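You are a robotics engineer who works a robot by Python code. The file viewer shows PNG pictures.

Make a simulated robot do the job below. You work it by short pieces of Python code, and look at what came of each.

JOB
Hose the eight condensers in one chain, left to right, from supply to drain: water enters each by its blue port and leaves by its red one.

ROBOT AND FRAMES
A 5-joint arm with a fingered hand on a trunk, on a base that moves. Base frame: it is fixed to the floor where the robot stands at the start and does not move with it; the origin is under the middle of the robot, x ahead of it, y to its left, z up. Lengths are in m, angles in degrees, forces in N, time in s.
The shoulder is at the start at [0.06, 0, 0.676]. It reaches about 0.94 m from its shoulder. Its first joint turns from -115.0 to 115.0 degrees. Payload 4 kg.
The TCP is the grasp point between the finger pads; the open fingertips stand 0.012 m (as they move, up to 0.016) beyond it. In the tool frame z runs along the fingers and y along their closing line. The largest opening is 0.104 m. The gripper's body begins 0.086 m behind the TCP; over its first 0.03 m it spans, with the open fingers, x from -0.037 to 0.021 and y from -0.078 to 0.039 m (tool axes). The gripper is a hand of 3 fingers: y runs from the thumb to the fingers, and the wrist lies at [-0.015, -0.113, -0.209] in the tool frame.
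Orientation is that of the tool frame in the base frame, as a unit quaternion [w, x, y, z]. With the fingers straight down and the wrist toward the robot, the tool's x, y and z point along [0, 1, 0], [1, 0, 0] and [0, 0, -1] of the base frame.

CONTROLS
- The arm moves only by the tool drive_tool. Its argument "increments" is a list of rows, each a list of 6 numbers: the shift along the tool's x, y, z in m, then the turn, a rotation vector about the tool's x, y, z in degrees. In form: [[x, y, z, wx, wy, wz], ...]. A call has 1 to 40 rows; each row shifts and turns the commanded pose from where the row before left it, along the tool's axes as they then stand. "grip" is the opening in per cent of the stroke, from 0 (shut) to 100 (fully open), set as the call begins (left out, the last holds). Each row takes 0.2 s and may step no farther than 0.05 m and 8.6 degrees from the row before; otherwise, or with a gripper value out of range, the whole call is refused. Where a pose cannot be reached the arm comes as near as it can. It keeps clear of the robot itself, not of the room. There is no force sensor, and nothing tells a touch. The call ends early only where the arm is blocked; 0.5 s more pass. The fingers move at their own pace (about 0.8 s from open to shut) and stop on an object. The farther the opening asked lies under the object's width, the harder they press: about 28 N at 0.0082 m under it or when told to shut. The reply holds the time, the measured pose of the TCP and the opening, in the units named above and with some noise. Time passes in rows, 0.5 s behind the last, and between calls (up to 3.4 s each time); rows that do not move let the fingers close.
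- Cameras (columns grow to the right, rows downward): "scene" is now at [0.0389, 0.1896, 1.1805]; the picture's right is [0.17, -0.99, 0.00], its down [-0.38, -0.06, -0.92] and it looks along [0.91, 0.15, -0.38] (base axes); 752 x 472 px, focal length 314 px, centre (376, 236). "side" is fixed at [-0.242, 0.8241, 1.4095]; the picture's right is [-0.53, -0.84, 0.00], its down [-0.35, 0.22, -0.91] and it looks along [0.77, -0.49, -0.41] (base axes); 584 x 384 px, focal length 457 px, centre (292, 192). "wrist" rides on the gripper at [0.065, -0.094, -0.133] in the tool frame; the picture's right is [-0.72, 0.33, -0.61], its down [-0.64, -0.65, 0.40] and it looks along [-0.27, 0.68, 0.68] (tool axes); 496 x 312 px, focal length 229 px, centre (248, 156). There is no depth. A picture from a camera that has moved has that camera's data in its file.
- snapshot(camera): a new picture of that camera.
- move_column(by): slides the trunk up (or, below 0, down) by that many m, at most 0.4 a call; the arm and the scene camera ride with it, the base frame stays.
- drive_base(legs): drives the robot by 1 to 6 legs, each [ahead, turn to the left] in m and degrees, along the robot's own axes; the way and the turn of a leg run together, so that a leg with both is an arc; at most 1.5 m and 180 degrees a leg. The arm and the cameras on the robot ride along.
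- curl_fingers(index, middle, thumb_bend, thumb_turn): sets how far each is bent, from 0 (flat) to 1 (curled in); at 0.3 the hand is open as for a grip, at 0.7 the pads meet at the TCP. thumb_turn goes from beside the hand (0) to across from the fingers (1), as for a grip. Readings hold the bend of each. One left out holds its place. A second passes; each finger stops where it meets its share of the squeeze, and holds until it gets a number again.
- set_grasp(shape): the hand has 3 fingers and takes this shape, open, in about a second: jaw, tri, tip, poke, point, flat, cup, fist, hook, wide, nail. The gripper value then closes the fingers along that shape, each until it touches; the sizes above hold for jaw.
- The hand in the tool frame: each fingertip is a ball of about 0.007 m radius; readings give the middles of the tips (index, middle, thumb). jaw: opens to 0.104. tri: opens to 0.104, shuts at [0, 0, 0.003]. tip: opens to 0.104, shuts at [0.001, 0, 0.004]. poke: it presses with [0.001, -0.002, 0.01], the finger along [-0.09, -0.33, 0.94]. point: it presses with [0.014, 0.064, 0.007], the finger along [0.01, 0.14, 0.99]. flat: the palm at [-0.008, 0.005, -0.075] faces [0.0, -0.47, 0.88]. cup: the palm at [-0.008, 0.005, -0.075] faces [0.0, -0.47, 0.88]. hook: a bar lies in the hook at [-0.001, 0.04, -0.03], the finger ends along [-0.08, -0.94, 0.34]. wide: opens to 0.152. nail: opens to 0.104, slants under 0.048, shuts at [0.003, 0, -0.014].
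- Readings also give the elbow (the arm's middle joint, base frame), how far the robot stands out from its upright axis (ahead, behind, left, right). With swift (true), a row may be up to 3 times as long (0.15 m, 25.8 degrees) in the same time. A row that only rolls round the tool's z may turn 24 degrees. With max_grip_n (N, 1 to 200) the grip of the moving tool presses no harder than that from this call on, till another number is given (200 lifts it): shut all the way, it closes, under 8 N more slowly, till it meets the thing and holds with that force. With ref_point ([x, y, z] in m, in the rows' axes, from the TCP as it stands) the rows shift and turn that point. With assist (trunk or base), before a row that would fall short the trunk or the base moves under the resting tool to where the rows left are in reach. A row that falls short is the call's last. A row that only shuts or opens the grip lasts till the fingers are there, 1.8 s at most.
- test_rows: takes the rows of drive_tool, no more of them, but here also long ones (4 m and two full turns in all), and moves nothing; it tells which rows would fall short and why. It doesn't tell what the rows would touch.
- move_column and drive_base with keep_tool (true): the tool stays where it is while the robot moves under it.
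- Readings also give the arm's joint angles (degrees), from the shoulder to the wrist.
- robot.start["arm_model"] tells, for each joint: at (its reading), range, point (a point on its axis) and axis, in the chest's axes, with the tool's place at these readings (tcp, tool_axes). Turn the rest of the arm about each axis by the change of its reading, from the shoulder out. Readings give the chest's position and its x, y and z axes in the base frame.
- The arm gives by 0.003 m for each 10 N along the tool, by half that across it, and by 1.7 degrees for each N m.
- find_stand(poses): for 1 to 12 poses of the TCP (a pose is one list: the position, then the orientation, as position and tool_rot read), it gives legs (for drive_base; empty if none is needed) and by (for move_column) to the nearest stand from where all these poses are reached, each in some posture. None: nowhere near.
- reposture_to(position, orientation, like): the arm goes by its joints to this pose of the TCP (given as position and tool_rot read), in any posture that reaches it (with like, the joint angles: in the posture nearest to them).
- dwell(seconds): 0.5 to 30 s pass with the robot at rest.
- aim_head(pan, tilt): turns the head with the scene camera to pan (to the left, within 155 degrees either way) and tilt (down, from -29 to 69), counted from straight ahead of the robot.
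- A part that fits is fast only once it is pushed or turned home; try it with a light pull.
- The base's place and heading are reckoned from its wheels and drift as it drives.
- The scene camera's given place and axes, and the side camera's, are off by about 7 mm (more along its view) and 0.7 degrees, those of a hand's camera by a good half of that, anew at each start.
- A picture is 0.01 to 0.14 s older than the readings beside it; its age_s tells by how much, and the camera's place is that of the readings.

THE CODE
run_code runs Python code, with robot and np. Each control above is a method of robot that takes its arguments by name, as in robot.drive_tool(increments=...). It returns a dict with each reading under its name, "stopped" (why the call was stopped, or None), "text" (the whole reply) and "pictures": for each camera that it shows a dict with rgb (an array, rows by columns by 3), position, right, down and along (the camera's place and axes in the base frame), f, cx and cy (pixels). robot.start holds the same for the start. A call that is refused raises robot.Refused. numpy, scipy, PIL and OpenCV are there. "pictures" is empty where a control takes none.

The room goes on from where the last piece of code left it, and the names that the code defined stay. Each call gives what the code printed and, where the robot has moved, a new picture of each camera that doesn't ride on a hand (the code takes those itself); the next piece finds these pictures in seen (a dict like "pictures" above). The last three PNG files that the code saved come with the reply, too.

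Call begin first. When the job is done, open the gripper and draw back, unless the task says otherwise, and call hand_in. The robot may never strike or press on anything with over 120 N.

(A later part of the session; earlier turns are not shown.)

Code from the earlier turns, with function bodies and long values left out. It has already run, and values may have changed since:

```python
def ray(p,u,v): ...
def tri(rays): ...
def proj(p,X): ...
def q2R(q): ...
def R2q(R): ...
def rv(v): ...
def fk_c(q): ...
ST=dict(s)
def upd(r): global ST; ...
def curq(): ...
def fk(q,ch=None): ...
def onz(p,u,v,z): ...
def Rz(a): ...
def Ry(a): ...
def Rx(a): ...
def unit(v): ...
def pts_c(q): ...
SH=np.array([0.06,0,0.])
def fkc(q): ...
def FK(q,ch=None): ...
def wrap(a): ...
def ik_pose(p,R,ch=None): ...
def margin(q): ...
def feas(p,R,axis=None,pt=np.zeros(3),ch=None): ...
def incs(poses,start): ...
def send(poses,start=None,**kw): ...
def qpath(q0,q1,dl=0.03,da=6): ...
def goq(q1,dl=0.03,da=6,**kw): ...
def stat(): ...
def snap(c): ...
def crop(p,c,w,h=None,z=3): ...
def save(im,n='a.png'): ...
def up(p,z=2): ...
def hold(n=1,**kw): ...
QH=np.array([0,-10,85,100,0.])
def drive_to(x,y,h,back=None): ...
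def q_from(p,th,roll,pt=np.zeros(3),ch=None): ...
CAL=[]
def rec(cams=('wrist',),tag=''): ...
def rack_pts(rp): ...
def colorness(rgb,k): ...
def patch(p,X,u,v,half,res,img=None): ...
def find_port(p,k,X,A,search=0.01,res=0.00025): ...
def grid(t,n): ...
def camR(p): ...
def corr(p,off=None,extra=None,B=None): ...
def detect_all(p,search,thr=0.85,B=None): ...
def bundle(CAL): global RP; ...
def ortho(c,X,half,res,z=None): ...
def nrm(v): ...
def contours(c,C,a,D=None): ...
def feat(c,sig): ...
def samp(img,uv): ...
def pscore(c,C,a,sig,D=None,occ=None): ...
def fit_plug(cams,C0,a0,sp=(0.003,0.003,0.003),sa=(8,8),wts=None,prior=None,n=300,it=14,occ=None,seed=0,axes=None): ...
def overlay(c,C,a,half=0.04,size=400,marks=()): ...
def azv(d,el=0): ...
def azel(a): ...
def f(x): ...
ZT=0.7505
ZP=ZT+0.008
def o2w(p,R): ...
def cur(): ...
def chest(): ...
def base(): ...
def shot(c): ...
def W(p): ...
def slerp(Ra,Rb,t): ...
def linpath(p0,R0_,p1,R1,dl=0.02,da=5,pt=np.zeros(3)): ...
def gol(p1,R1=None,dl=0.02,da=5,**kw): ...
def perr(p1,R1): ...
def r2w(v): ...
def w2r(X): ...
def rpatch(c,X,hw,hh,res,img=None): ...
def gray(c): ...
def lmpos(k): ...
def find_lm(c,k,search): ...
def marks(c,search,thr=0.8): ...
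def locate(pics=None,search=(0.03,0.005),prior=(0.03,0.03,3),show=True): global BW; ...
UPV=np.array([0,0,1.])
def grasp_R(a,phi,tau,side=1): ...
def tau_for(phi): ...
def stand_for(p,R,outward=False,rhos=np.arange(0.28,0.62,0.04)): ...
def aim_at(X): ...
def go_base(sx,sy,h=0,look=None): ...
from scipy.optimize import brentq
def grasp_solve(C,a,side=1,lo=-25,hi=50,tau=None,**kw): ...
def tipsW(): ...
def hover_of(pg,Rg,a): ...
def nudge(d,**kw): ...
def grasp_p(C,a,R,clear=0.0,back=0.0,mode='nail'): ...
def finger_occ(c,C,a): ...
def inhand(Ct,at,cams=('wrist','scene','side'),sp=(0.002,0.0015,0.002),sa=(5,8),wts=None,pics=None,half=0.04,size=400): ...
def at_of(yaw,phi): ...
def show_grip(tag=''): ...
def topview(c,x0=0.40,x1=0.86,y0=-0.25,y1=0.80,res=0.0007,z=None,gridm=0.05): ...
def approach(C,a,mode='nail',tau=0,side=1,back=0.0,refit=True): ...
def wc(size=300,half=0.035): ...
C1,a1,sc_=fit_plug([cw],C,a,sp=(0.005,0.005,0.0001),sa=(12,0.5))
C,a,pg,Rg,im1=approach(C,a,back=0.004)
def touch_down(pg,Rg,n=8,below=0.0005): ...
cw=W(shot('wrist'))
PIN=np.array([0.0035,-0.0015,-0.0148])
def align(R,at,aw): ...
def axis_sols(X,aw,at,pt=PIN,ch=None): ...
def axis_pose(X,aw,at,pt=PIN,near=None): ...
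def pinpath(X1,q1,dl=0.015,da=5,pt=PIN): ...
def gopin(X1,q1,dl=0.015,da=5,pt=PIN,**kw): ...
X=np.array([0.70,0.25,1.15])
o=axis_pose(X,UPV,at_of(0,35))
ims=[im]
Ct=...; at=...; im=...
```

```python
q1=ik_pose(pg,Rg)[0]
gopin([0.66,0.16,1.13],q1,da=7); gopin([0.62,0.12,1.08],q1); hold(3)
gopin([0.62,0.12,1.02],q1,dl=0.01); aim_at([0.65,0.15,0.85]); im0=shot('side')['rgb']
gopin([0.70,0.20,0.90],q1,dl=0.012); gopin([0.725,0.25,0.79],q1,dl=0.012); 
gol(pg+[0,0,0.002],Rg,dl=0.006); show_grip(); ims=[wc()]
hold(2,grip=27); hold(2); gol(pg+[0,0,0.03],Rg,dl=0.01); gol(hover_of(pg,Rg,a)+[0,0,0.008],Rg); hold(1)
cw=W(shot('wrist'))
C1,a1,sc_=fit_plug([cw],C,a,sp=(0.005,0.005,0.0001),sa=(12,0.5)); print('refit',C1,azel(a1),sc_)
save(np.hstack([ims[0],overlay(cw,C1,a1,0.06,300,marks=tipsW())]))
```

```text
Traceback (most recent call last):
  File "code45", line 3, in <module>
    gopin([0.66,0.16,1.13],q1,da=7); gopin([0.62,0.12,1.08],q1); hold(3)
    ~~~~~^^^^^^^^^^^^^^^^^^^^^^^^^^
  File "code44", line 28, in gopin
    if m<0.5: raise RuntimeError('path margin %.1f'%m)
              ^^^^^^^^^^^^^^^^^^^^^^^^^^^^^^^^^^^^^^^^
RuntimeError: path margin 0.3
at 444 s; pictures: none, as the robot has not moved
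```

```python
gopin([0.70,0.24,1.14],q1,da=7); gopin([0.64,0.15,1.08],q1); hold(3)
gopin([0.64,0.15,1.02],q1,dl=0.01); aim_at([0.65,0.15,0.85]); im0=shot('side')['rgb']
gopin([0.70,0.21,0.90],q1,dl=0.012); gopin([0.725,0.25,0.79],q1,dl=0.012); 
gol(pg+[0,0,0.002],Rg,dl=0.006); show_grip(); ims=[wc()]
hold(2,grip=27); hold(2); gol(pg+[0,0,0.03],Rg,dl=0.01); gol(hover_of(pg,Rg,a)+[0,0,0.008],Rg); hold(1)
cw=W(shot('wrist'))
C1,a1,sc_=fit_plug([cw],C,a,sp=(0.005,0.005,0.0001),sa=(12,0.5)); print('refit',C1,azel(a1),sc_)
save(np.hstack([ims[0],overlay(cw,C1,a1,0.06,300,marks=tipsW())]))
```

```text
gap 0.0075 [[3.8, 5.9, -15.8], [-8.5, -2.0, -59.1], [4.1, -11.9, -16.5]] [0.76, 1.0, 0.5, 1.0]
refit [0.7203 0.252  0.7585] [91.9 -0.1] [62.7]
at 467 s; pictures: scene, side, a.png
```

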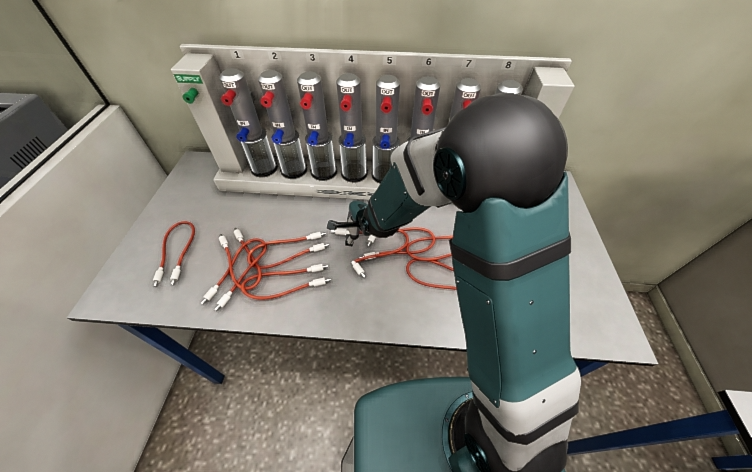

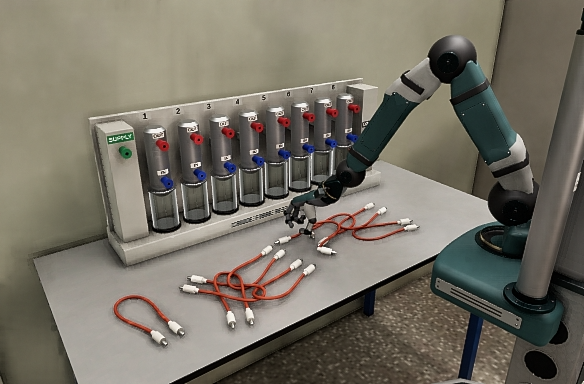

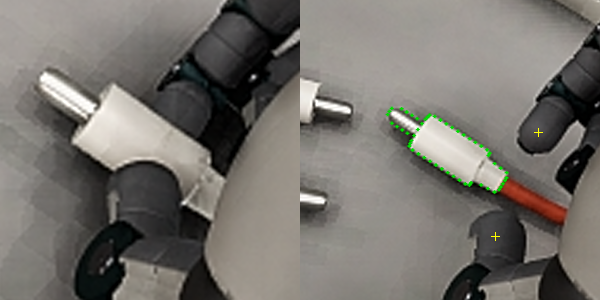

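```python
def descend(C,a,back=0.009,side=1,tau=0):
    phi,pg,Rg,qg=grasp_solve(C,a,side,tau=tau,back=back); print('phi %.1f'%phi,pg,qg,round(margin(qg),1))
    gol(pg+[0,0,0.028],Rg); gol(pg+[0,0,0.008],Rg,dl=0.008)
    e=perr(pg,Rg)[0]/1000; nudge([-e[0],-e[1],-e[2]+0.0025])
    for i in range(3):
        e=perr(pg,Rg)[0]/1000
        if e[2]<0.0006: break
        nudge([-e[0]*0.6,-e[1]*0.6,-min(0.0015,e[2])])
    print('down',perr(pg,Rg)[0],'tips',(tipsW()[[0,2],2]-ZT)*1000)
    return phi,pg,Rg
def close_lift(pg,Rg,F=24):
    hold(1,grip=0,max_grip_n=F); hold(3); show_grip('shut'); ims=[wc()]
    if ST['finger_gap']>0.005:
        gol(pg+[0,0,0.03],Rg,dl=0.008); show_grip('up'); ims.append(wc())
    return ims
C,a=np.array([C1[0],C1[1],ZP]),azv(azel(a1)[0])
phi,pg,Rg=descend(C,a); ims=close_lift(pg,Rg)
if ST['finger_gap']>0.005:
    for z in (0.95,1.14):
        gol([0.70,0.235,z],Rg,dl=0.012); hold(2); show_grip(z); ims.append(wc())
    aim_at([0.7,0.23,1.0]); at=at_of(0,phi)
    Ct,at,im=inhand(PIN+at*0.009,at,size=300); upd(robot.dwell(seconds=4)); Ct,at,im=inhand(Ct,at,size=300)
    save(np.vstack([np.hstack(ims),np.hstack([im,ims[0]*0])]))
else: save(np.hstack(ims))
```

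```text
phi 25.9 [0.7208 0.2464 0.7439] [-21.7852  34.9484 121.0438 -20.0875  38.9457] 26.0
down [ 0.2636 -1.1947 -0.222 ] tips [6.6943 8.1024]
shut gap 0.0087 [[3.3, 11.4, -13.5], [-9.0, -3.5, -57.9], [3.0, -13.5, -14.5]] [0.74, 1.0, 0.5, 1.0]
up gap 0.0087 [[3.3, 11.4, -13.5], [-9.0, -3.5, -57.9], [3.0, -13.5, -14.5]] [0.74, 1.0, 0.5, 1.0]
0.95 gap 0.0087 [[3.3, 11.4, -13.5], [-8.5, -2.2, -58.6], [3.9, -14.0, -15.4]] [0.74, 1.0, 0.5, 1.0]
1.14 gap 0.0086 [[2.8, 11.0, -13.3], [-8.5, -2.2, -58.6], [3.9, -14.0, -15.4]] [0.74, 1.0, 0.5, 1.0]
in hand C [ 11.9  -2.1 -15. ] yaw,phi [-1.8  0.5] [40.8, 41.9, 47.7]
in hand C [ 11.4  -2.4 -14.6] yaw,phi [-4.5 -5.1] [40.6, 41.5, 43.0]
at 488 s; pictures: scene, side, a.png
```

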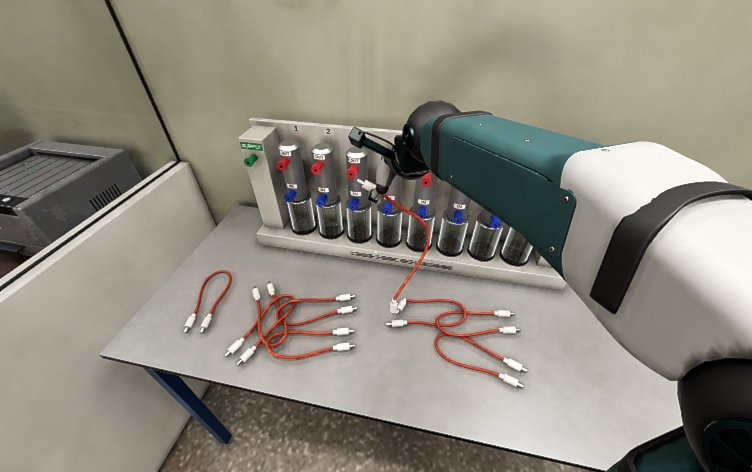

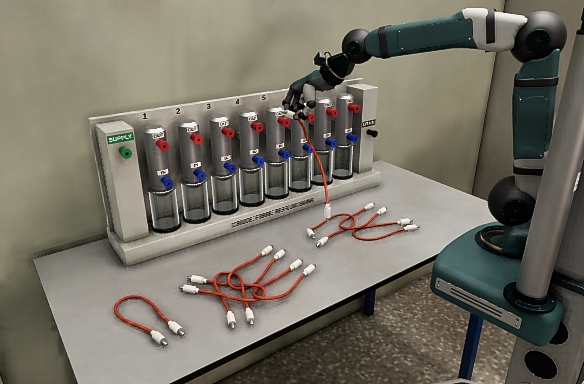

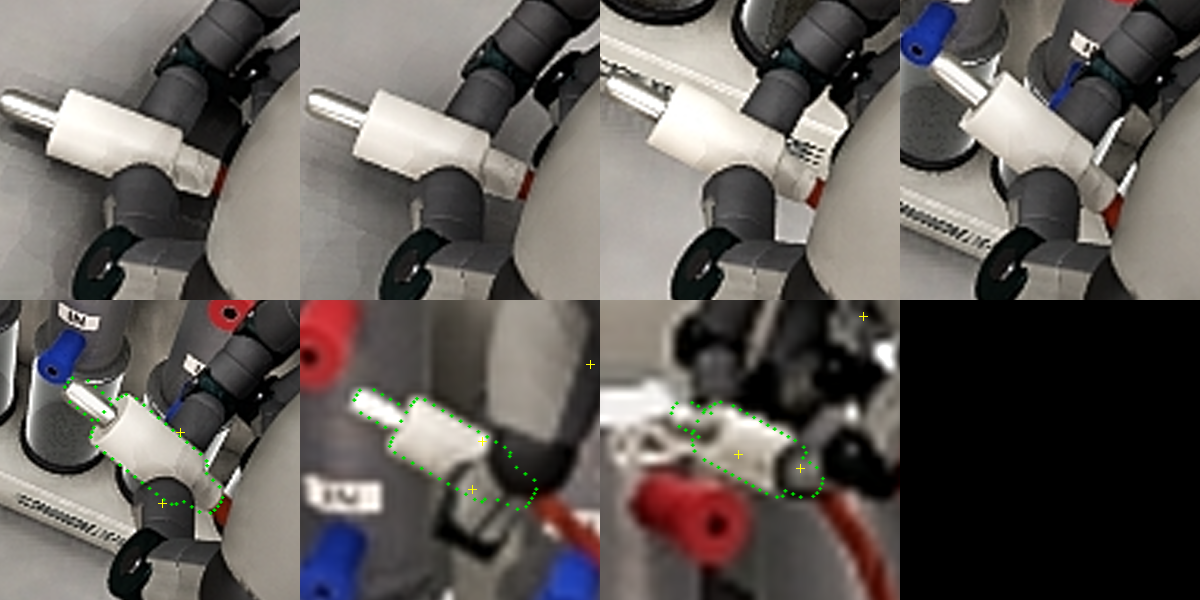

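```python
X=np.array([0.68,0.20,1.16]); o=axis_pose(X,azv(30,60),at); print(o[2],o[3])
gopin(X,o[2],da=7); stat()
Ct,at,im=inhand(Ct,at,size=300)
r=upd(robot.drive_base(legs=[[0,75]],keep_tool=True)); stat(); show_grip(); print(r['text'][-400:])
save(im)
```

```text
[-20.4996 -14.6477 116.6287  24.838   90.9358] 3.352323214861215
t 493.8 p [0.6851 0.2104 1.1492] q [-20.5 -14.4 116.2  25.1  90.8] gap 0.0088 chest [0.2088, -0.0873, 0.9775] base [0.2047, -0.0915, 10.5]
in hand C [ 13.4  -3.3 -16. ] yaw,phi [-3.5 -8. ] [47.3, 34.6, 31.5]
t 498.3 p [0.6836 0.2098 1.149 ] q [-15.5 -14.8 116.6  25.   90.6] gap 0.0087 chest [0.2086, -0.0874, 0.9775] base [0.2048, -0.0873, 15.1]
 gap 0.0087 [[3.3, 11.0, -13.1], [-8.5, -2.2, -58.6], [1.8, -13.3, -14.7]] [0.74, 1.0, 0.5, 1.0]
7]]
joint angles: [-15.5, -14.8, 0.0, 116.6, 0.0, 25.0, 90.6]
elbow: [0.2226, -0.1004, 1.314]
trunk travel left (down, up): [-0.489, 0.501]
robot x, y, heading: [0.2048, -0.0873, 15.1]
stands out: [0.563, 0.286, 0.326, 0.326]
chest position: [0.2086, -0.0874, 0.9775]
chest axes: [[0.9659, 0.2589, 0.0], [-0.2589, 0.9659, -0.0001], [-0.0001, 0.0001, 1.0]]
head pan, tilt: [5.3, 41.2]
cut short: leg 1
at 498 s; pictures: scene, side, a.png
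```

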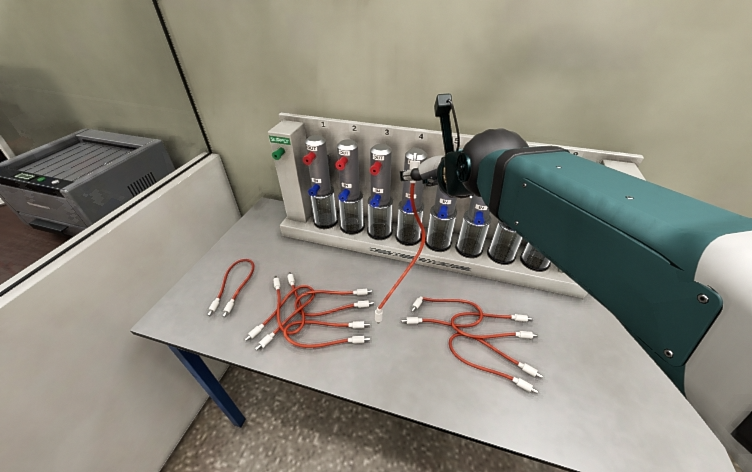

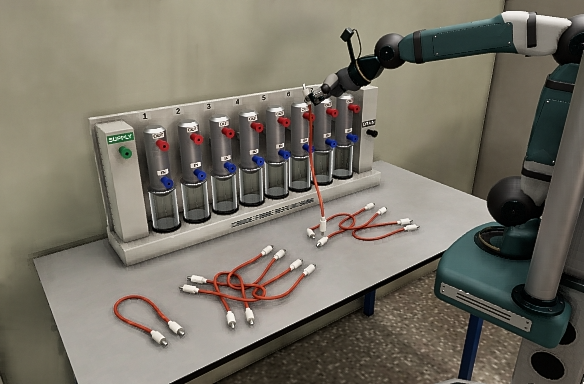

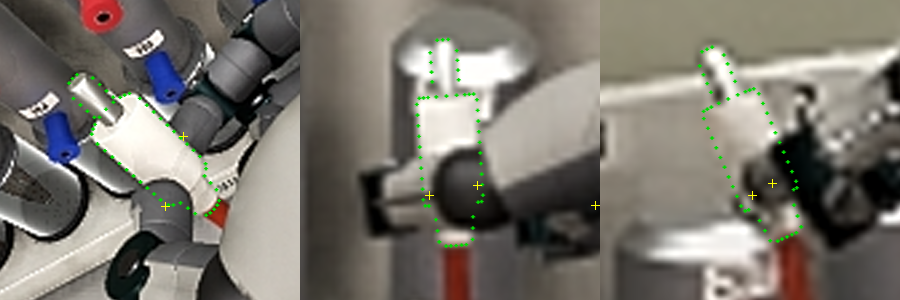

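```python
def swing(az,da=6):
    q=curq().copy(); q[0]=float(np.clip(-(wrap(az-base()[2])),-108,108))
    if abs(q[0]-curq()[0])>2: goq(q,dl=0.04,da=da)
def turn_keep(d,mid=0,maxstep=70):
    n=int(np.ceil(abs(d)/maxstep))
    for i in range(n):
        st=d/n; az=base()[2]-curq()[0]
        if max(abs(az-mid),abs(az+st-mid))>38: swing(mid-st/2)
        upd(robot.drive_base(legs=[[0,float(st)]]))
def travel(sx,sy,h=0,look=None,mid=0):
    b=base(); d=np.array([sx-0.06*np.cos(np.radians(h)),sy-0.06*np.sin(np.radians(h))])-b[:2]; L=np.linalg.norm(d)
    if L>0.005:
        a_=np.degrees(np.arctan2(d[1],d[0]))
        if a_>125 or a_<-55: a_=wrap(a_+180); L=-L
        turn_keep(wrap(a_-b[2]),mid)
        az=base()[2]-curq()[0]
        if abs(az-mid)>20: swing(mid+20*np.sign(az-mid))
        upd(robot.drive_base(legs=[[float(L),0]]))
    if abs(wrap(h-base()[2]))>1: turn_keep(wrap(h-base()[2]),mid)
    aim_at(look if look is not None else [0.8,0.5*(base()[1]+0.17)+0.1,0.95]); locate(); print('shoulder',chest()[0]+chest()[1]@SH,base())
upd(robot.move_column(by=0.04))
travel(0.23,0.40,10); stat(); show_grip()
Ct,at,im=inhand(Ct,at,size=300); save(im)
```

```text
locate n [11] shift mm/deg [ 6.51  0.92 -0.44] med px 0.06
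locate n [11] shift mm/deg [-0.04 -0.02  0.  ] med px 0.08
shoulder [0.2295 0.3994 1.0162] [0.1702 0.3904 8.5495]
t 527.7 p [0.7053 0.2441 1.1874] q [ 30.8 -15.1 116.9  25.   90.3] gap 0.0082 chest [0.1608, 0.389, 1.0162] base [0.1603, 0.3891, 9.5]
 gap 0.0082 [[3.5, 10.9, -12.8], [-8.5, -2.2, -58.6], [2.4, -14.5, -15.5]] [0.74, 1.0, 0.5, 1.0]
in hand C [ 14.2  -2.2 -17.4] yaw,phi [ -6.1 -28.4] [44.6, 27.7, 14.2]
at 529 s; pictures: scene, side, a.png
```

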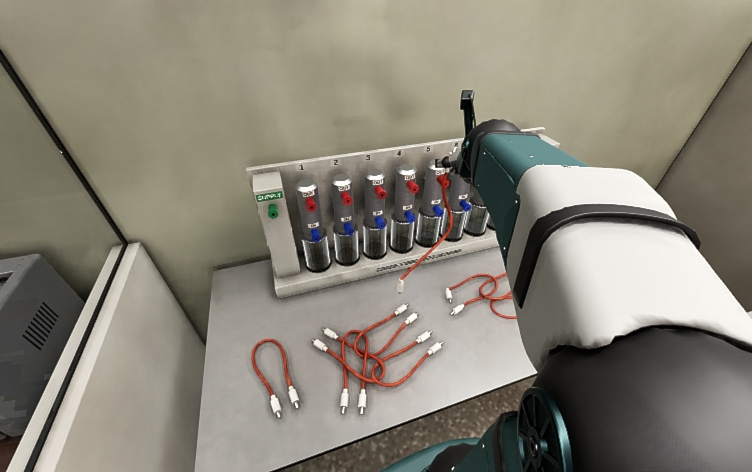

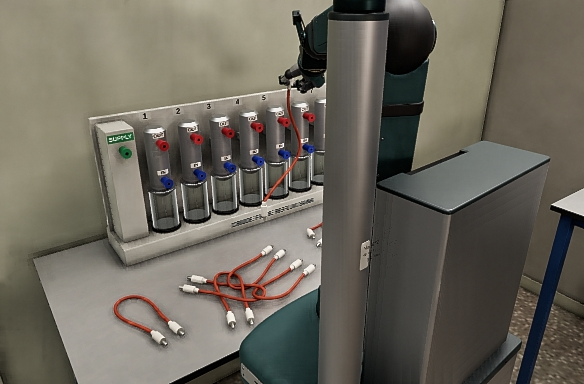

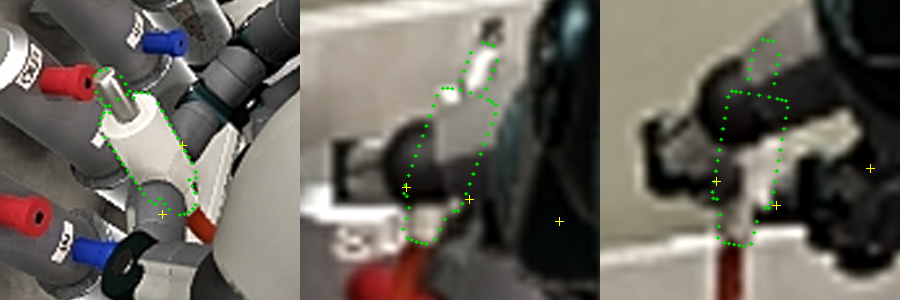

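```python
X=np.array([0.72,0.50,1.17])
gopin(X,curq())
o=axis_pose(X,UPV,at_of(0,45)); print(o[2],o[3])
gopin(X,o[2],da=7); aim_at(X-[0,0,0.08]); locate(search=(0.005,))
ims=[]
at=at_of(-3,-15); Ct=PIN+at*0.0095
for i in range(4):
    Ct,at,im=inhand(PIN+at*0.0095,at,size=300,sa=(4,12)); ims.append(im); print(ST['clock'],azel(cur()[1]@at),ST['finger_gap'])
    if i<3: upd(robot.dwell(seconds=4))
save(grid(ims,2))
```

```text
[ -1.434   19.3956 135.247  -99.0253 121.0405] 11.753003452478566
locate n [3] shift mm/deg [-0.06  0.38 -0.04] med px 0.10
in hand C [ 14.7  -2.6 -14.5] yaw,phi [ -4.9 -19.4] [19.7, 40.6, 44.9]
541.7 [-128.5   25.3] 0.0083
in hand C [ 14.   -3.5 -13.3] yaw,phi [ -9.  -17.1] [16.1, 38.2, 41.2]
547.3 [-133.2   27.4] 0.0082
in hand C [ 13.9  -3.5 -13.3] yaw,phi [ -8.9 -17. ] [16.2, 38.9, 41.0]
551.3 [-133.2   27.5] 0.0082
in hand C [ 14.   -3.4 -13.2] yaw,phi [ -9.4 -17.5] [16.2, 37.2, 41.8]
555.3 [-133.7   27. ] 0.0082
at 555 s; pictures: scene, side, a.png
```

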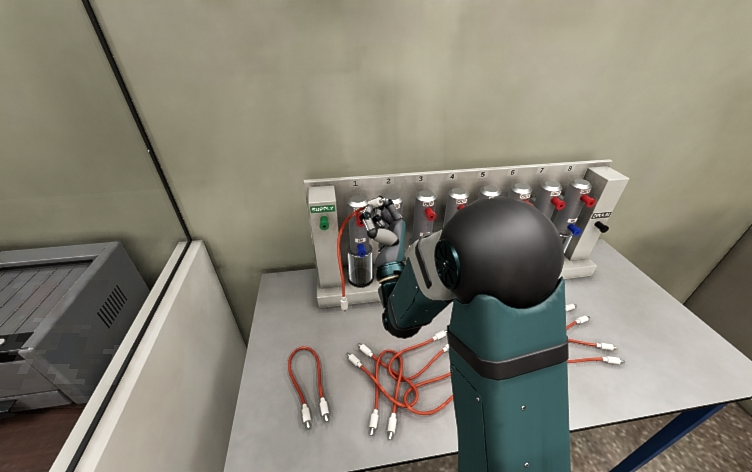

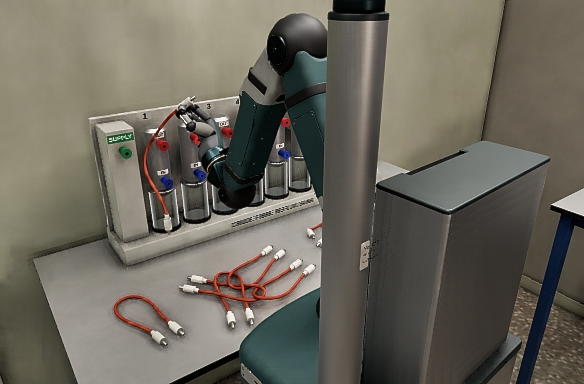

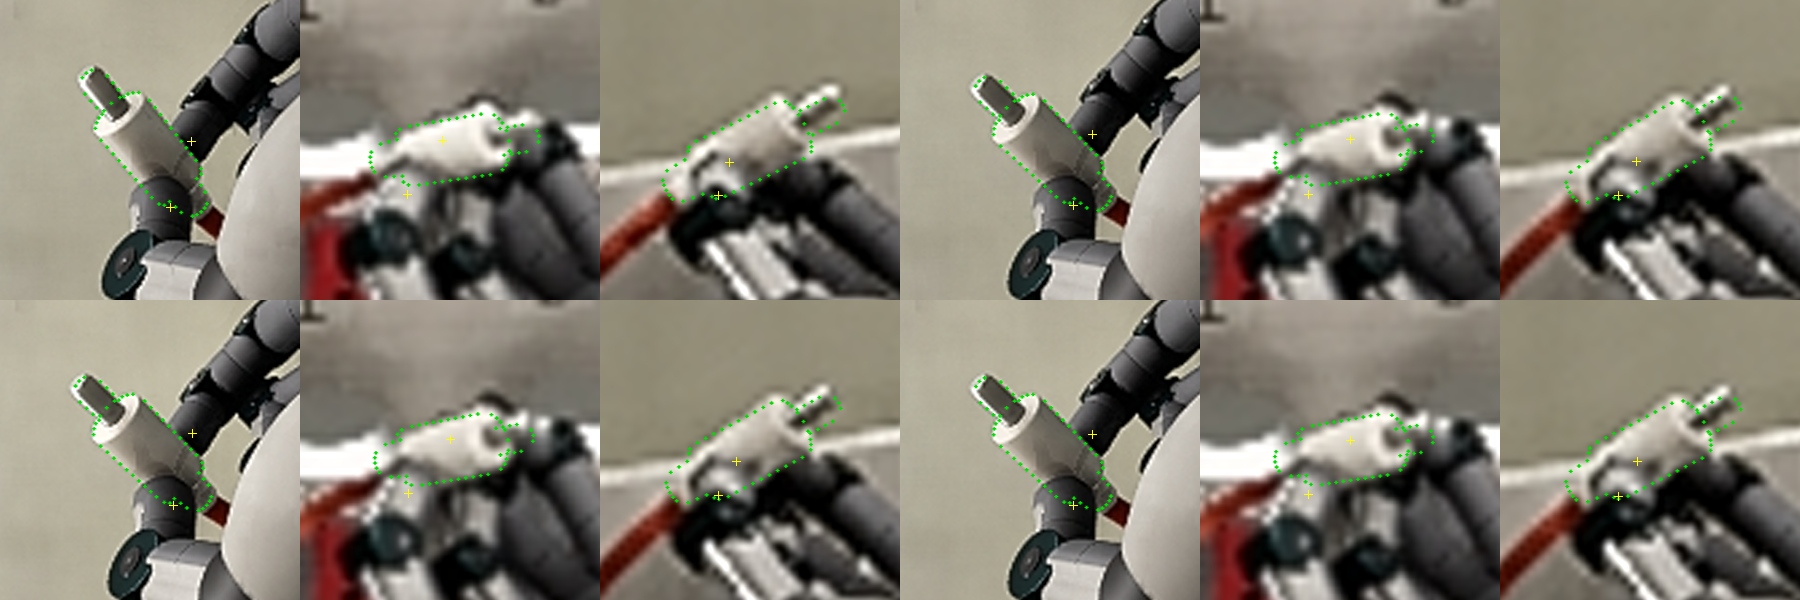

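```python
cs=corr(CAL[21]); save(topview(cs,0.38,0.9,-0.45,0.9,0.001,z=ZT),'b.png')
o=axis_pose([0.70,0.45,1.15],azv(85,30),at); print(o[2],o[3])
gopin([0.70,0.45,1.15],o[2],da=7)
X=np.array([0.57,0.02,1.13]); o=axis_pose(X,azv(70,30),at); print(o[2],o[3]); gopin(X,o[2],dl=0.02); hold(4)
aim_at([0.6,0.1,0.85]); show_grip()
```

```text
[  5.727   -6.3139 105.0176  45.1268  21.4939] 11.686078508159795
[ 60.1438   1.5504 141.63   -65.7507  35.5917] 5.370022786923272
Traceback (most recent call last):
  File "code51", line 5, in <module>
    X=np.array([0.57,0.02,1.13]); o=axis_pose(X,azv(70,30),at); print(o[2],o[3]); gopin(X,o[2],dl=0.02); hold(4)
                                                                                  ~~~~~^^^^^^^^^^^^^^^^
  File "code44", line 28, in gopin
    if m<0.5: raise RuntimeError('path margin %.1f'%m)
              ^^^^^^^^^^^^^^^^^^^^^^^^^^^^^^^^^^^^^^^^
RuntimeError: path margin -6.7
at 560 s; pictures: scene, side, b.png
```

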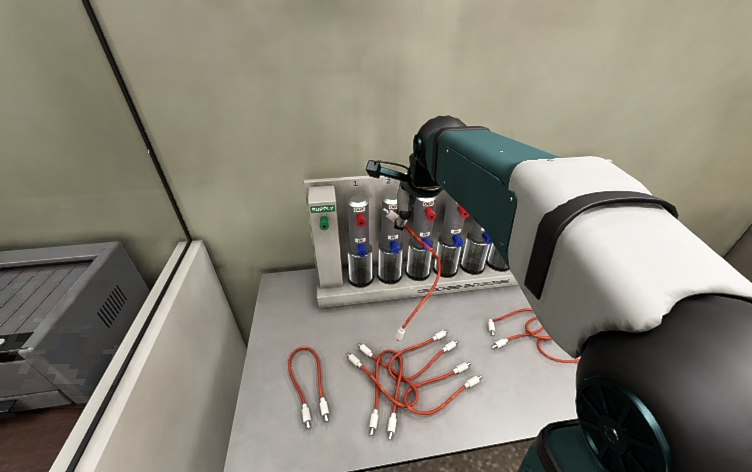

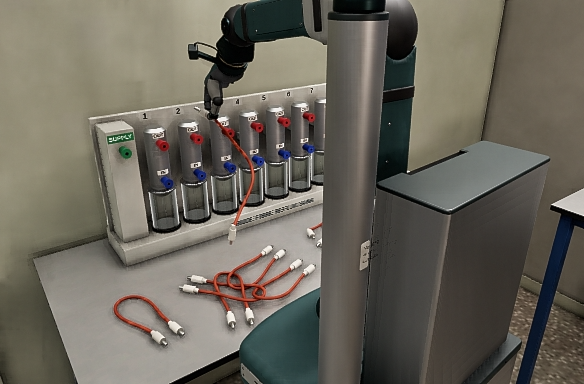

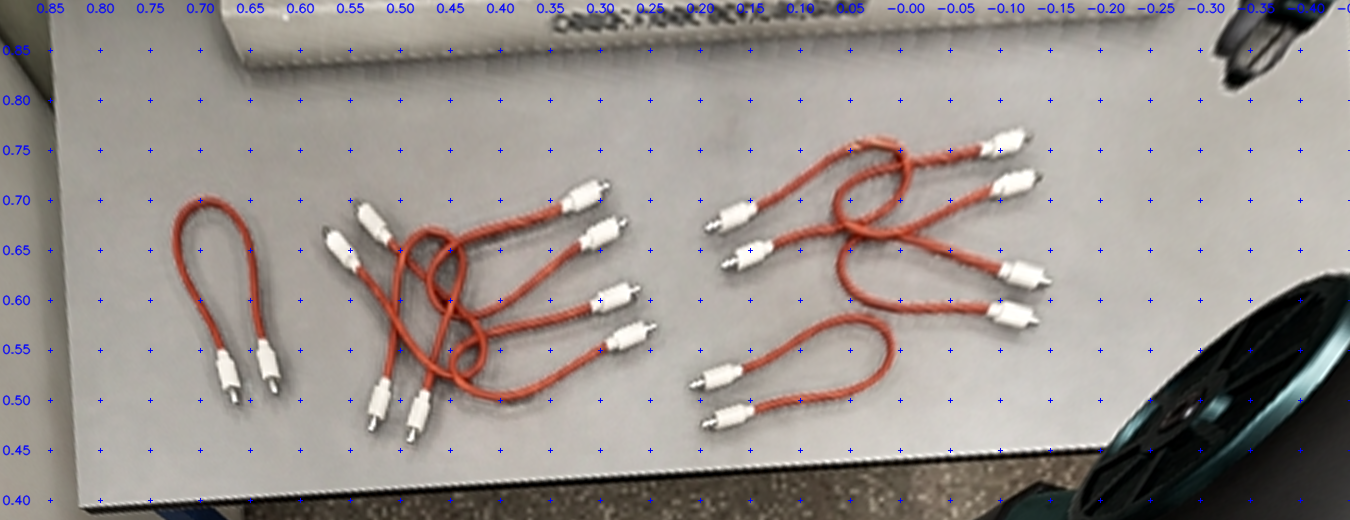

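```python
upd(robot.move_column(by=0.03))
Cd=np.array([0.575,0.165,ZP]); ad=azv(78)
phi,pg,Rg,qg=grasp_solve(Cd,ad,1,lo=-40,tau=0,back=0.009); print(phi,qg)
q1=qg.copy(); q1[1:4]=[0,100,60]
gopin([0.66,0.25,1.14],q1,dl=0.02); gopin([0.60,0.13,1.13],q1,dl=0.02); hold(5)
gopin([0.59,0.13,1.02],q1,dl=0.012); gopin([0.58,0.15,0.90],qg,dl=0.012); aim_at([0.6,0.15,0.8]); show_grip()
```

```text
-19.41344448011247 [ 44.2975  35.8896 138.9935 -36.0135 -30.3405]
 gap 0.0083 [[3.4, 10.7, -13.6], [-8.5, -2.2, -58.6], [3.6, -13.6, -14.8]] [0.74, 1.0, 0.5, 1.0]
at 577 s; pictures: scene, side
```

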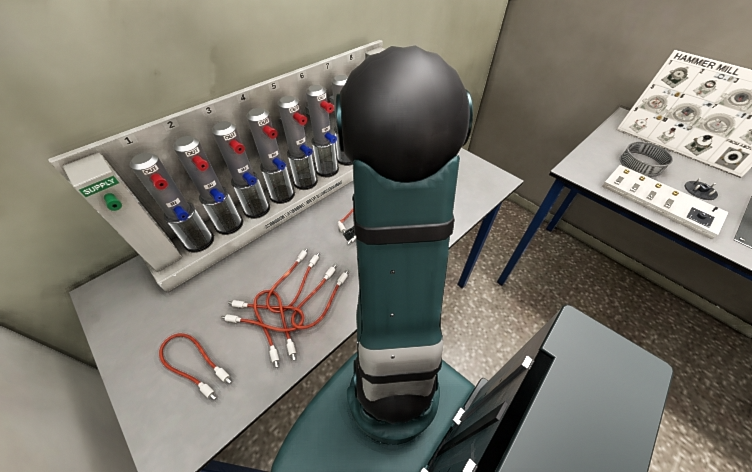

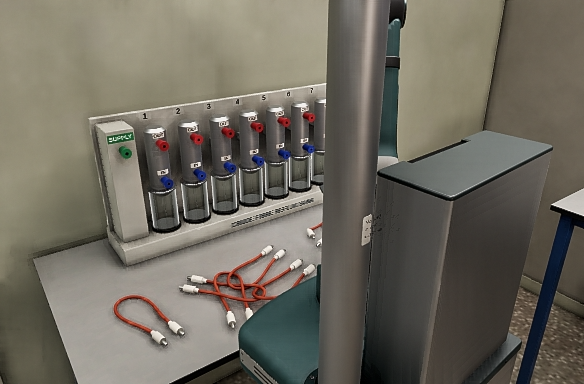

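```python
cw=W(shot('wrist')); save(up(cw,1.6))
```

```text
at 577 s; pictures: a.png
```

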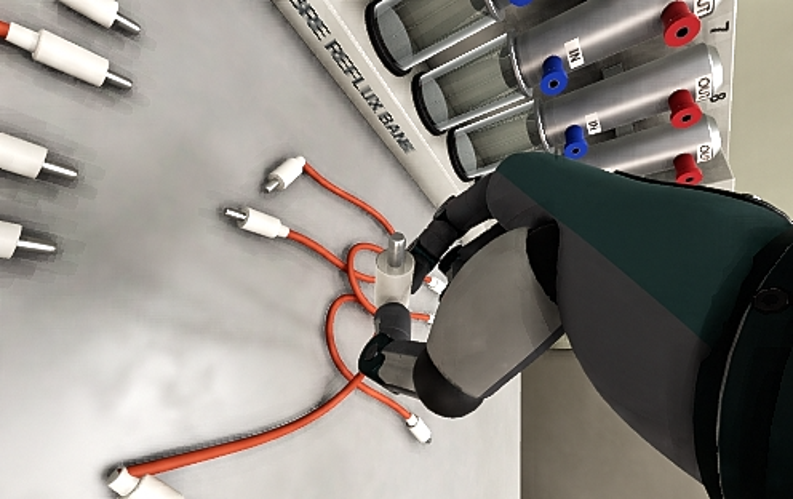

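```python
print(onz(cw,75,300,ZP),onz(cw,100,310,ZP))
gopin([0.60,0.14,0.84],qg,dl=0.012); im1=shot('wrist')['rgb']
Cd=np.array([0.59,0.17,ZP]); phi,pg,Rg,qg=grasp_solve(Cd,ad,1,lo=-40,tau=0,back=0.009)
gol(pg+[0,0,0.03],Rg,dl=0.012); gol(pg+[0,0,0.008],Rg,dl=0.006); im2=shot('wrist')['rgb']
hold(2,grip=27); hold(3); gol(pg+[0,0,0.04],Rg,dl=0.01); gol(pg+[0,0,0.10],Rg)
q,x=q_from(np.array([0.50,0.06,0.88]),175,60); goq(q); hold(1)
cw=W(shot('wrist')); save(np.hstack([im1,im2]),'b.png'); save(topview(cw,0.38,0.8,-0.1,0.4,0.0006))
```

```text
[0.4867 0.1616 0.7585] [0.4832 0.1379 0.7585]
at 592 s; pictures: scene, side, b.png, a.png
```

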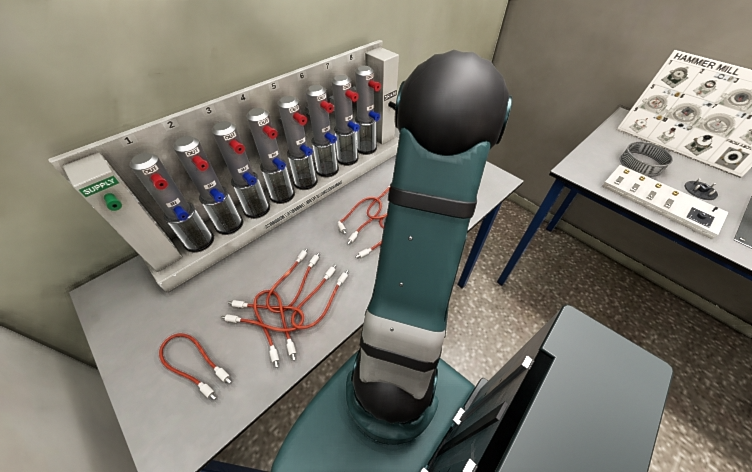

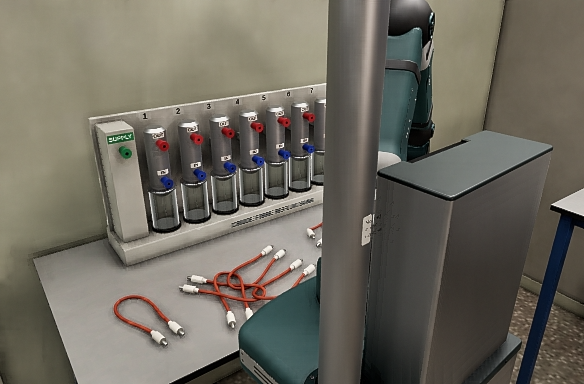

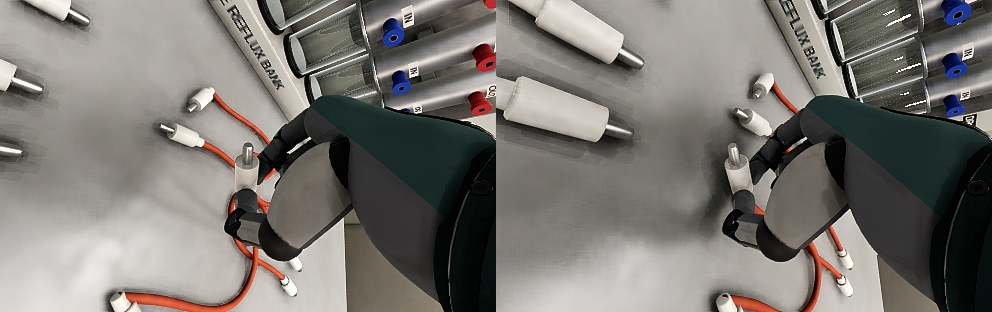

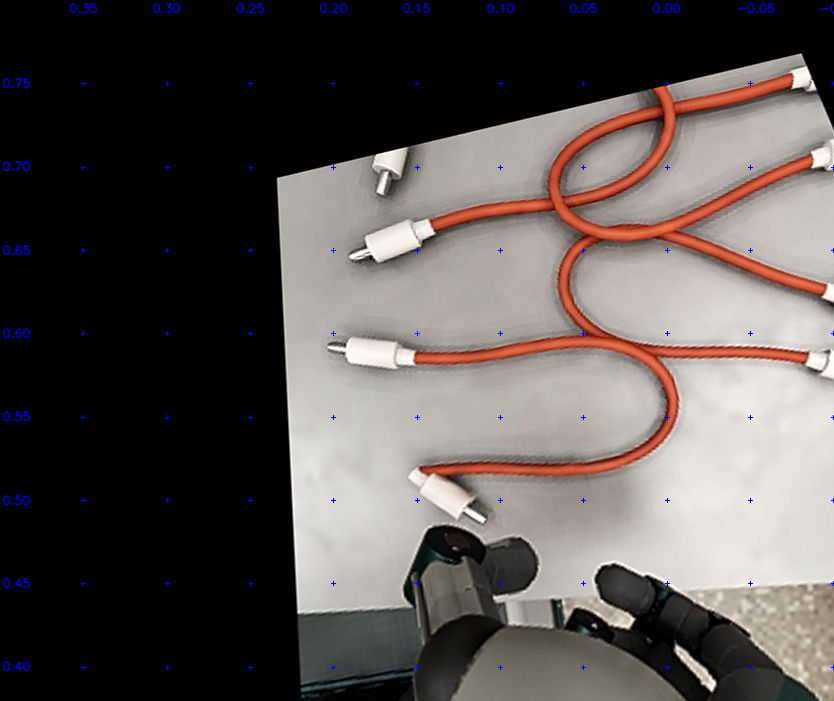

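```python
Cf,af,sc_=fit_plug([cw],np.array([0.501,0.131,ZP]),azv(-125),sp=(0.003,0.003,0.0001),sa=(8,0.5)); print(Cf,azel(af),sc_)
upd(robot.set_grasp(shape='poke')); show_grip()
PK=np.array(ST['fingertips'][0])
def poke_path(pts,th=150,roll=0,dl=0.006):
    """fingertip centre through world points"""
    p,R=cur(); X0=p+R@PK; P=[]
    for X in pts:
        X=np.array(X,float); n=int(max(1,np.ceil(np.linalg.norm(X-X0)/dl)))
        for k in range(1,n+1):
            q,x=q_from(X0+(X-X0)*k/n,th,roll,PK)
            if margin(q)<0.5 or x>-0.003: raise RuntimeError('poke margin %s'%q)
            P.append(FK(q))
        X0=X
    return send(P)
J=Cf-af*0.025; ZK=ZT+0.0085
s0=J+azv(azel(af)[0]+17)*0.047; s0[2]=ZK
q,x=q_from(s0+[0,0,0.05],160,0,PK); print(q); goq(q)
poke_path([s0+[0,0,0.012]],160,0,0.01); e=tipsW()[0]-s0; print(e); poke_path([s0],160,0); print(tipsW()[0]-s0)
save(up(shot('wrist'),1.6))
```

```text
[0.5026 0.1322 0.7585] [-124.5   -0.1] [42.8]
 gap 0.0 [[1.9, 2.5, 2.3], [-8.5, -2.9, -45.5], [10.8, 0.8, -39.3]] [0.71, 0.91, 1.0, 0.94]
[ 58.0019  21.6124 132.1282   6.2594   0.    ]
[-0.0014  0.0033  0.0116]
[0.0001 0.0036 0.0023]
at 598 s; pictures: scene, side, a.png
```

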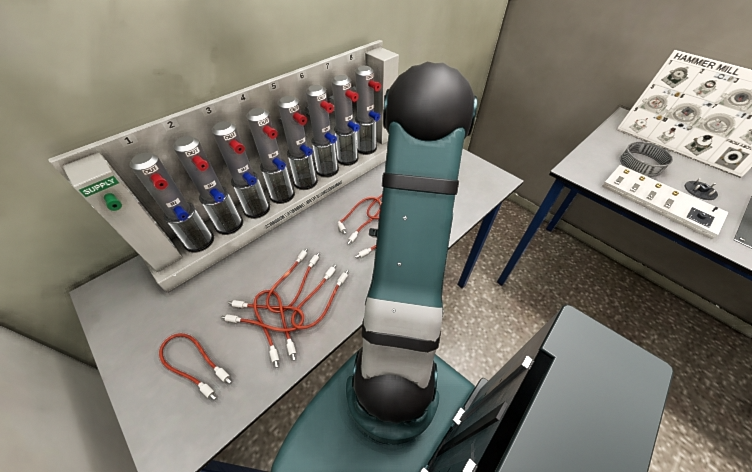

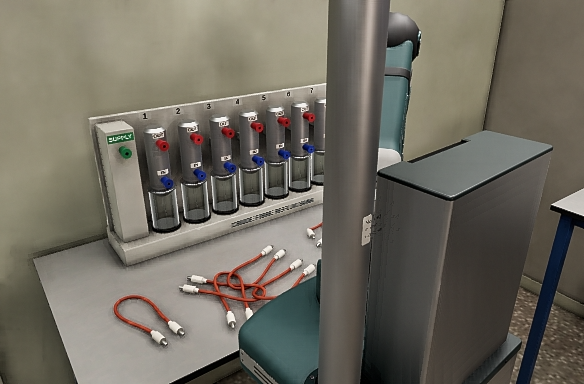

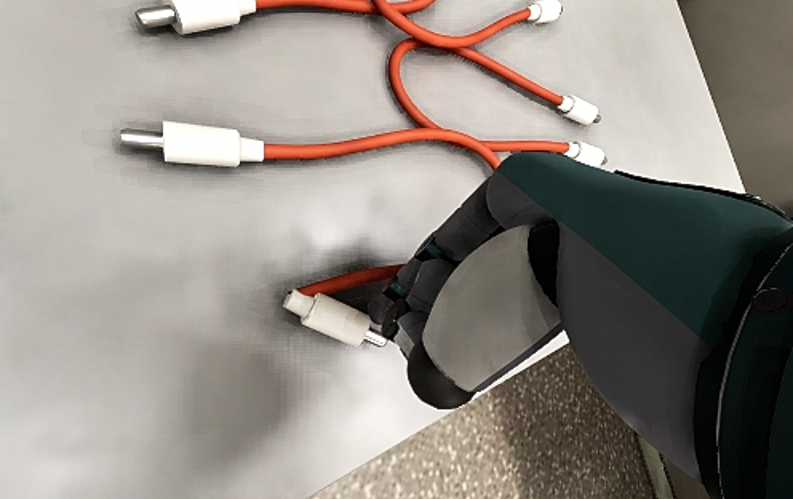

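```python
PK=np.array(ST['fingertips'][0]); poke_path([s0],160,0); print(tipsW()[0]-s0)
pts=[]
for an in np.arange(-115,-246,-10):
    r_=0.044 if an>-140 else 0.036; X=J+azv(an)*r_; X[2]=ZK; pts.append(X)
poke_path(pts,160,0); print(tipsW()[0]-pts[-1])
im1=shot('wrist')['rgb']
poke_path([pts[-1]+[-0.003,0,0.005],pts[-1]+[-0.003,0,0.08]],160,0,0.012)
q,x=q_from(np.array([0.50,0.10,0.86]),175,60); goq(q); hold(1)
cw=W(shot('wrist')); save(im1,'b.png'); save(topview(cw,0.40,0.7,0.0,0.3,0.0006))
```

```text
[-0.0004  0.0004 -0.0018]
[-0.0001 -0.0024  0.0008]
at 610 s; pictures: scene, side, b.png, a.png
```

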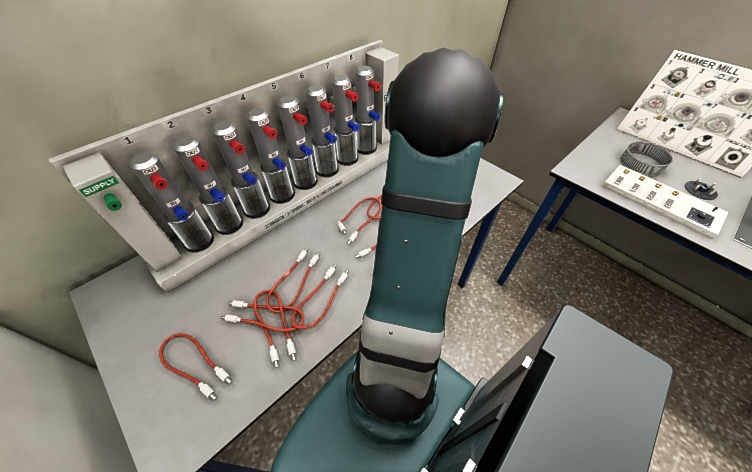

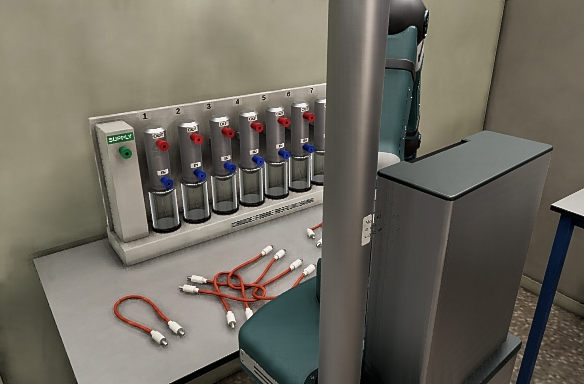

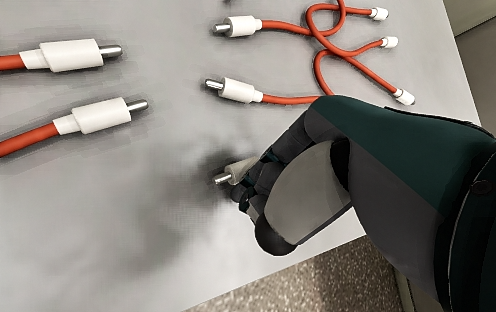

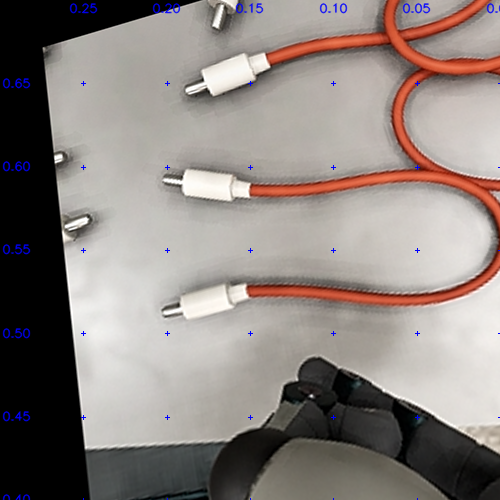

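```python
C,a,sc_=fit_plug([cw],np.array([0.518,0.177,ZP]),azv(103),sp=(0.003,0.003,0.0001),sa=(8,0.5)); print(C,azel(a),sc_)
upd(robot.set_grasp(shape='nail')); hold(1,grip=27)
goq(QH,da=8)
R=grasp_R(a,20,0,-1); p_=grasp_p(C,a,R,back=0.008); az,sts=stand_for(p_,R,outward=True,rhos=[0.45,0.5]); print(az,sts)
go_base(*sts[0][1],0)
phi,pg,Rg,qg=grasp_solve(C,a,-1,tau=0,back=0.008); print(phi,pg,qg,margin(qg))
for h in (0.04,0.12): print(ik_pose(pg+[0,0,h],Rg))
```

```text
[0.5194 0.1752 0.7585] [104.8  -0.2] [49.6]
-9.44787829674173 [(0.45, array([0.199, 0.223])), (0.5, array([0.15 , 0.231]))]
locate n [13] shift mm/deg [-3.26  1.95 -0.51] med px 0.06
locate n [13] shift mm/deg [ 0.04 -0.02  0.  ] med px 0.06
shoulder [0.1985 0.2214 1.0439] [ 0.1385  0.2214 -0.0169]
19.676531300170762 [0.5191 0.1749 0.7458] [  9.1003  45.5448 109.8372  65.7774 149.5392] 22.46077574788822
(array([  9.1008,  39.8392, 111.2798,  70.0405, 149.5388]), np.float64(-0.00033136765226122653), np.float64(-0.24437145097544455))
(array([  9.1018,  29.3784, 111.8836,  79.8973, 149.5381]), np.float64(-0.0009941003422991618), np.float64(-0.24717179743431722))
at 627 s; pictures: scene, side
```

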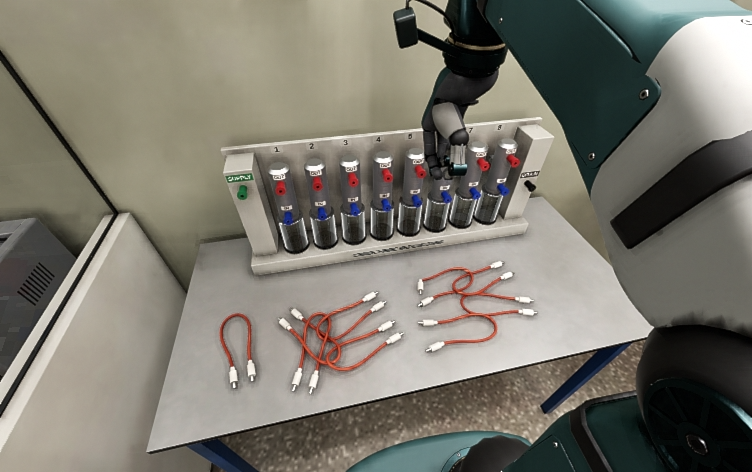

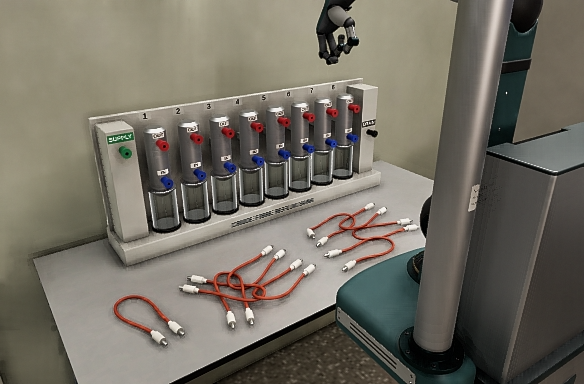

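```python
def hover(C,a,side,h=0.043,lo=-40,hi=50):
    phi,pg,Rg,qg=grasp_solve(C,a,side,lo=lo,hi=hi,tau=0,back=0.008)
    ph=pg+[0,0,h]-unit([Rg[0,1],Rg[1,1],0])*0.025+a*(-0.012 if side>0 else 0.045)
    return feas(ph,Rg)
def look_plug(C,a,side,sp=0.003,sa=6,go=True):
    ph,Rh=hover(C,a,side)
    if go: goq(ik_pose(ph+[0,0,0.07],Rh)[0],da=8)
    gol(ph,Rh); hold(1); cw=W(shot('wrist'))
    C1,a1,sc_=fit_plug([cw],C,a,sp=(sp,sp,0.0001),sa=(sa,0.5)); print('refit',C1,azel(a1),sc_)
    return np.array([C1[0],C1[1],ZP]),azv(azel(a1)[0]),overlay(cw,C1,a1,0.05,300,marks=tipsW()),sc_[0]
def descend(C,a,back=0.008,side=1,tau=0):
    phi,pg,Rg,qg=grasp_solve(C,a,side,lo=-40,tau=tau,back=back); print('phi %.1f'%phi,pg,qg,round(margin(qg),1))
    gol(pg+[0,0,0.028],Rg); gol(pg+[0,0,0.008],Rg,dl=0.008)
    e=perr(pg,Rg)[0]/1000; nudge([-e[0],-e[1],-e[2]+0.0025])
    for i in range(3):
        e=perr(pg,Rg)[0]/1000
        if e[2]<0.0006: break
        nudge([-e[0]*0.6,-e[1]*0.6,-min(0.0015,e[2])])
    print('down',perr(pg,Rg)[0],'tips',(tipsW()[[0,2],2]-ZT)*1000)
    return phi,pg,Rg
C,a,im1,sc_=look_plug(C,a,-1)
phi,pg,Rg=descend(C,a,side=-1); aim_at(C+[0.05,0,0.05])
save(np.hstack([im1]+[overlay(W(shot(c)),C,a,0.05,300,marks=tipsW()) for c in ('wrist','scene','side')]))
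```

```text
refit [0.5222 0.1745 0.7584] [106.3  -0.7] [54.8]
phi 21.2 [0.5218 0.1746 0.7461] [  9.3692  46.228  108.6188  67.0439 147.1304] 24.9
down [ 0.6206 -0.6013 -0.5922] tips [6.9325 7.7172]
at 638 s; pictures: scene, side, a.png
```

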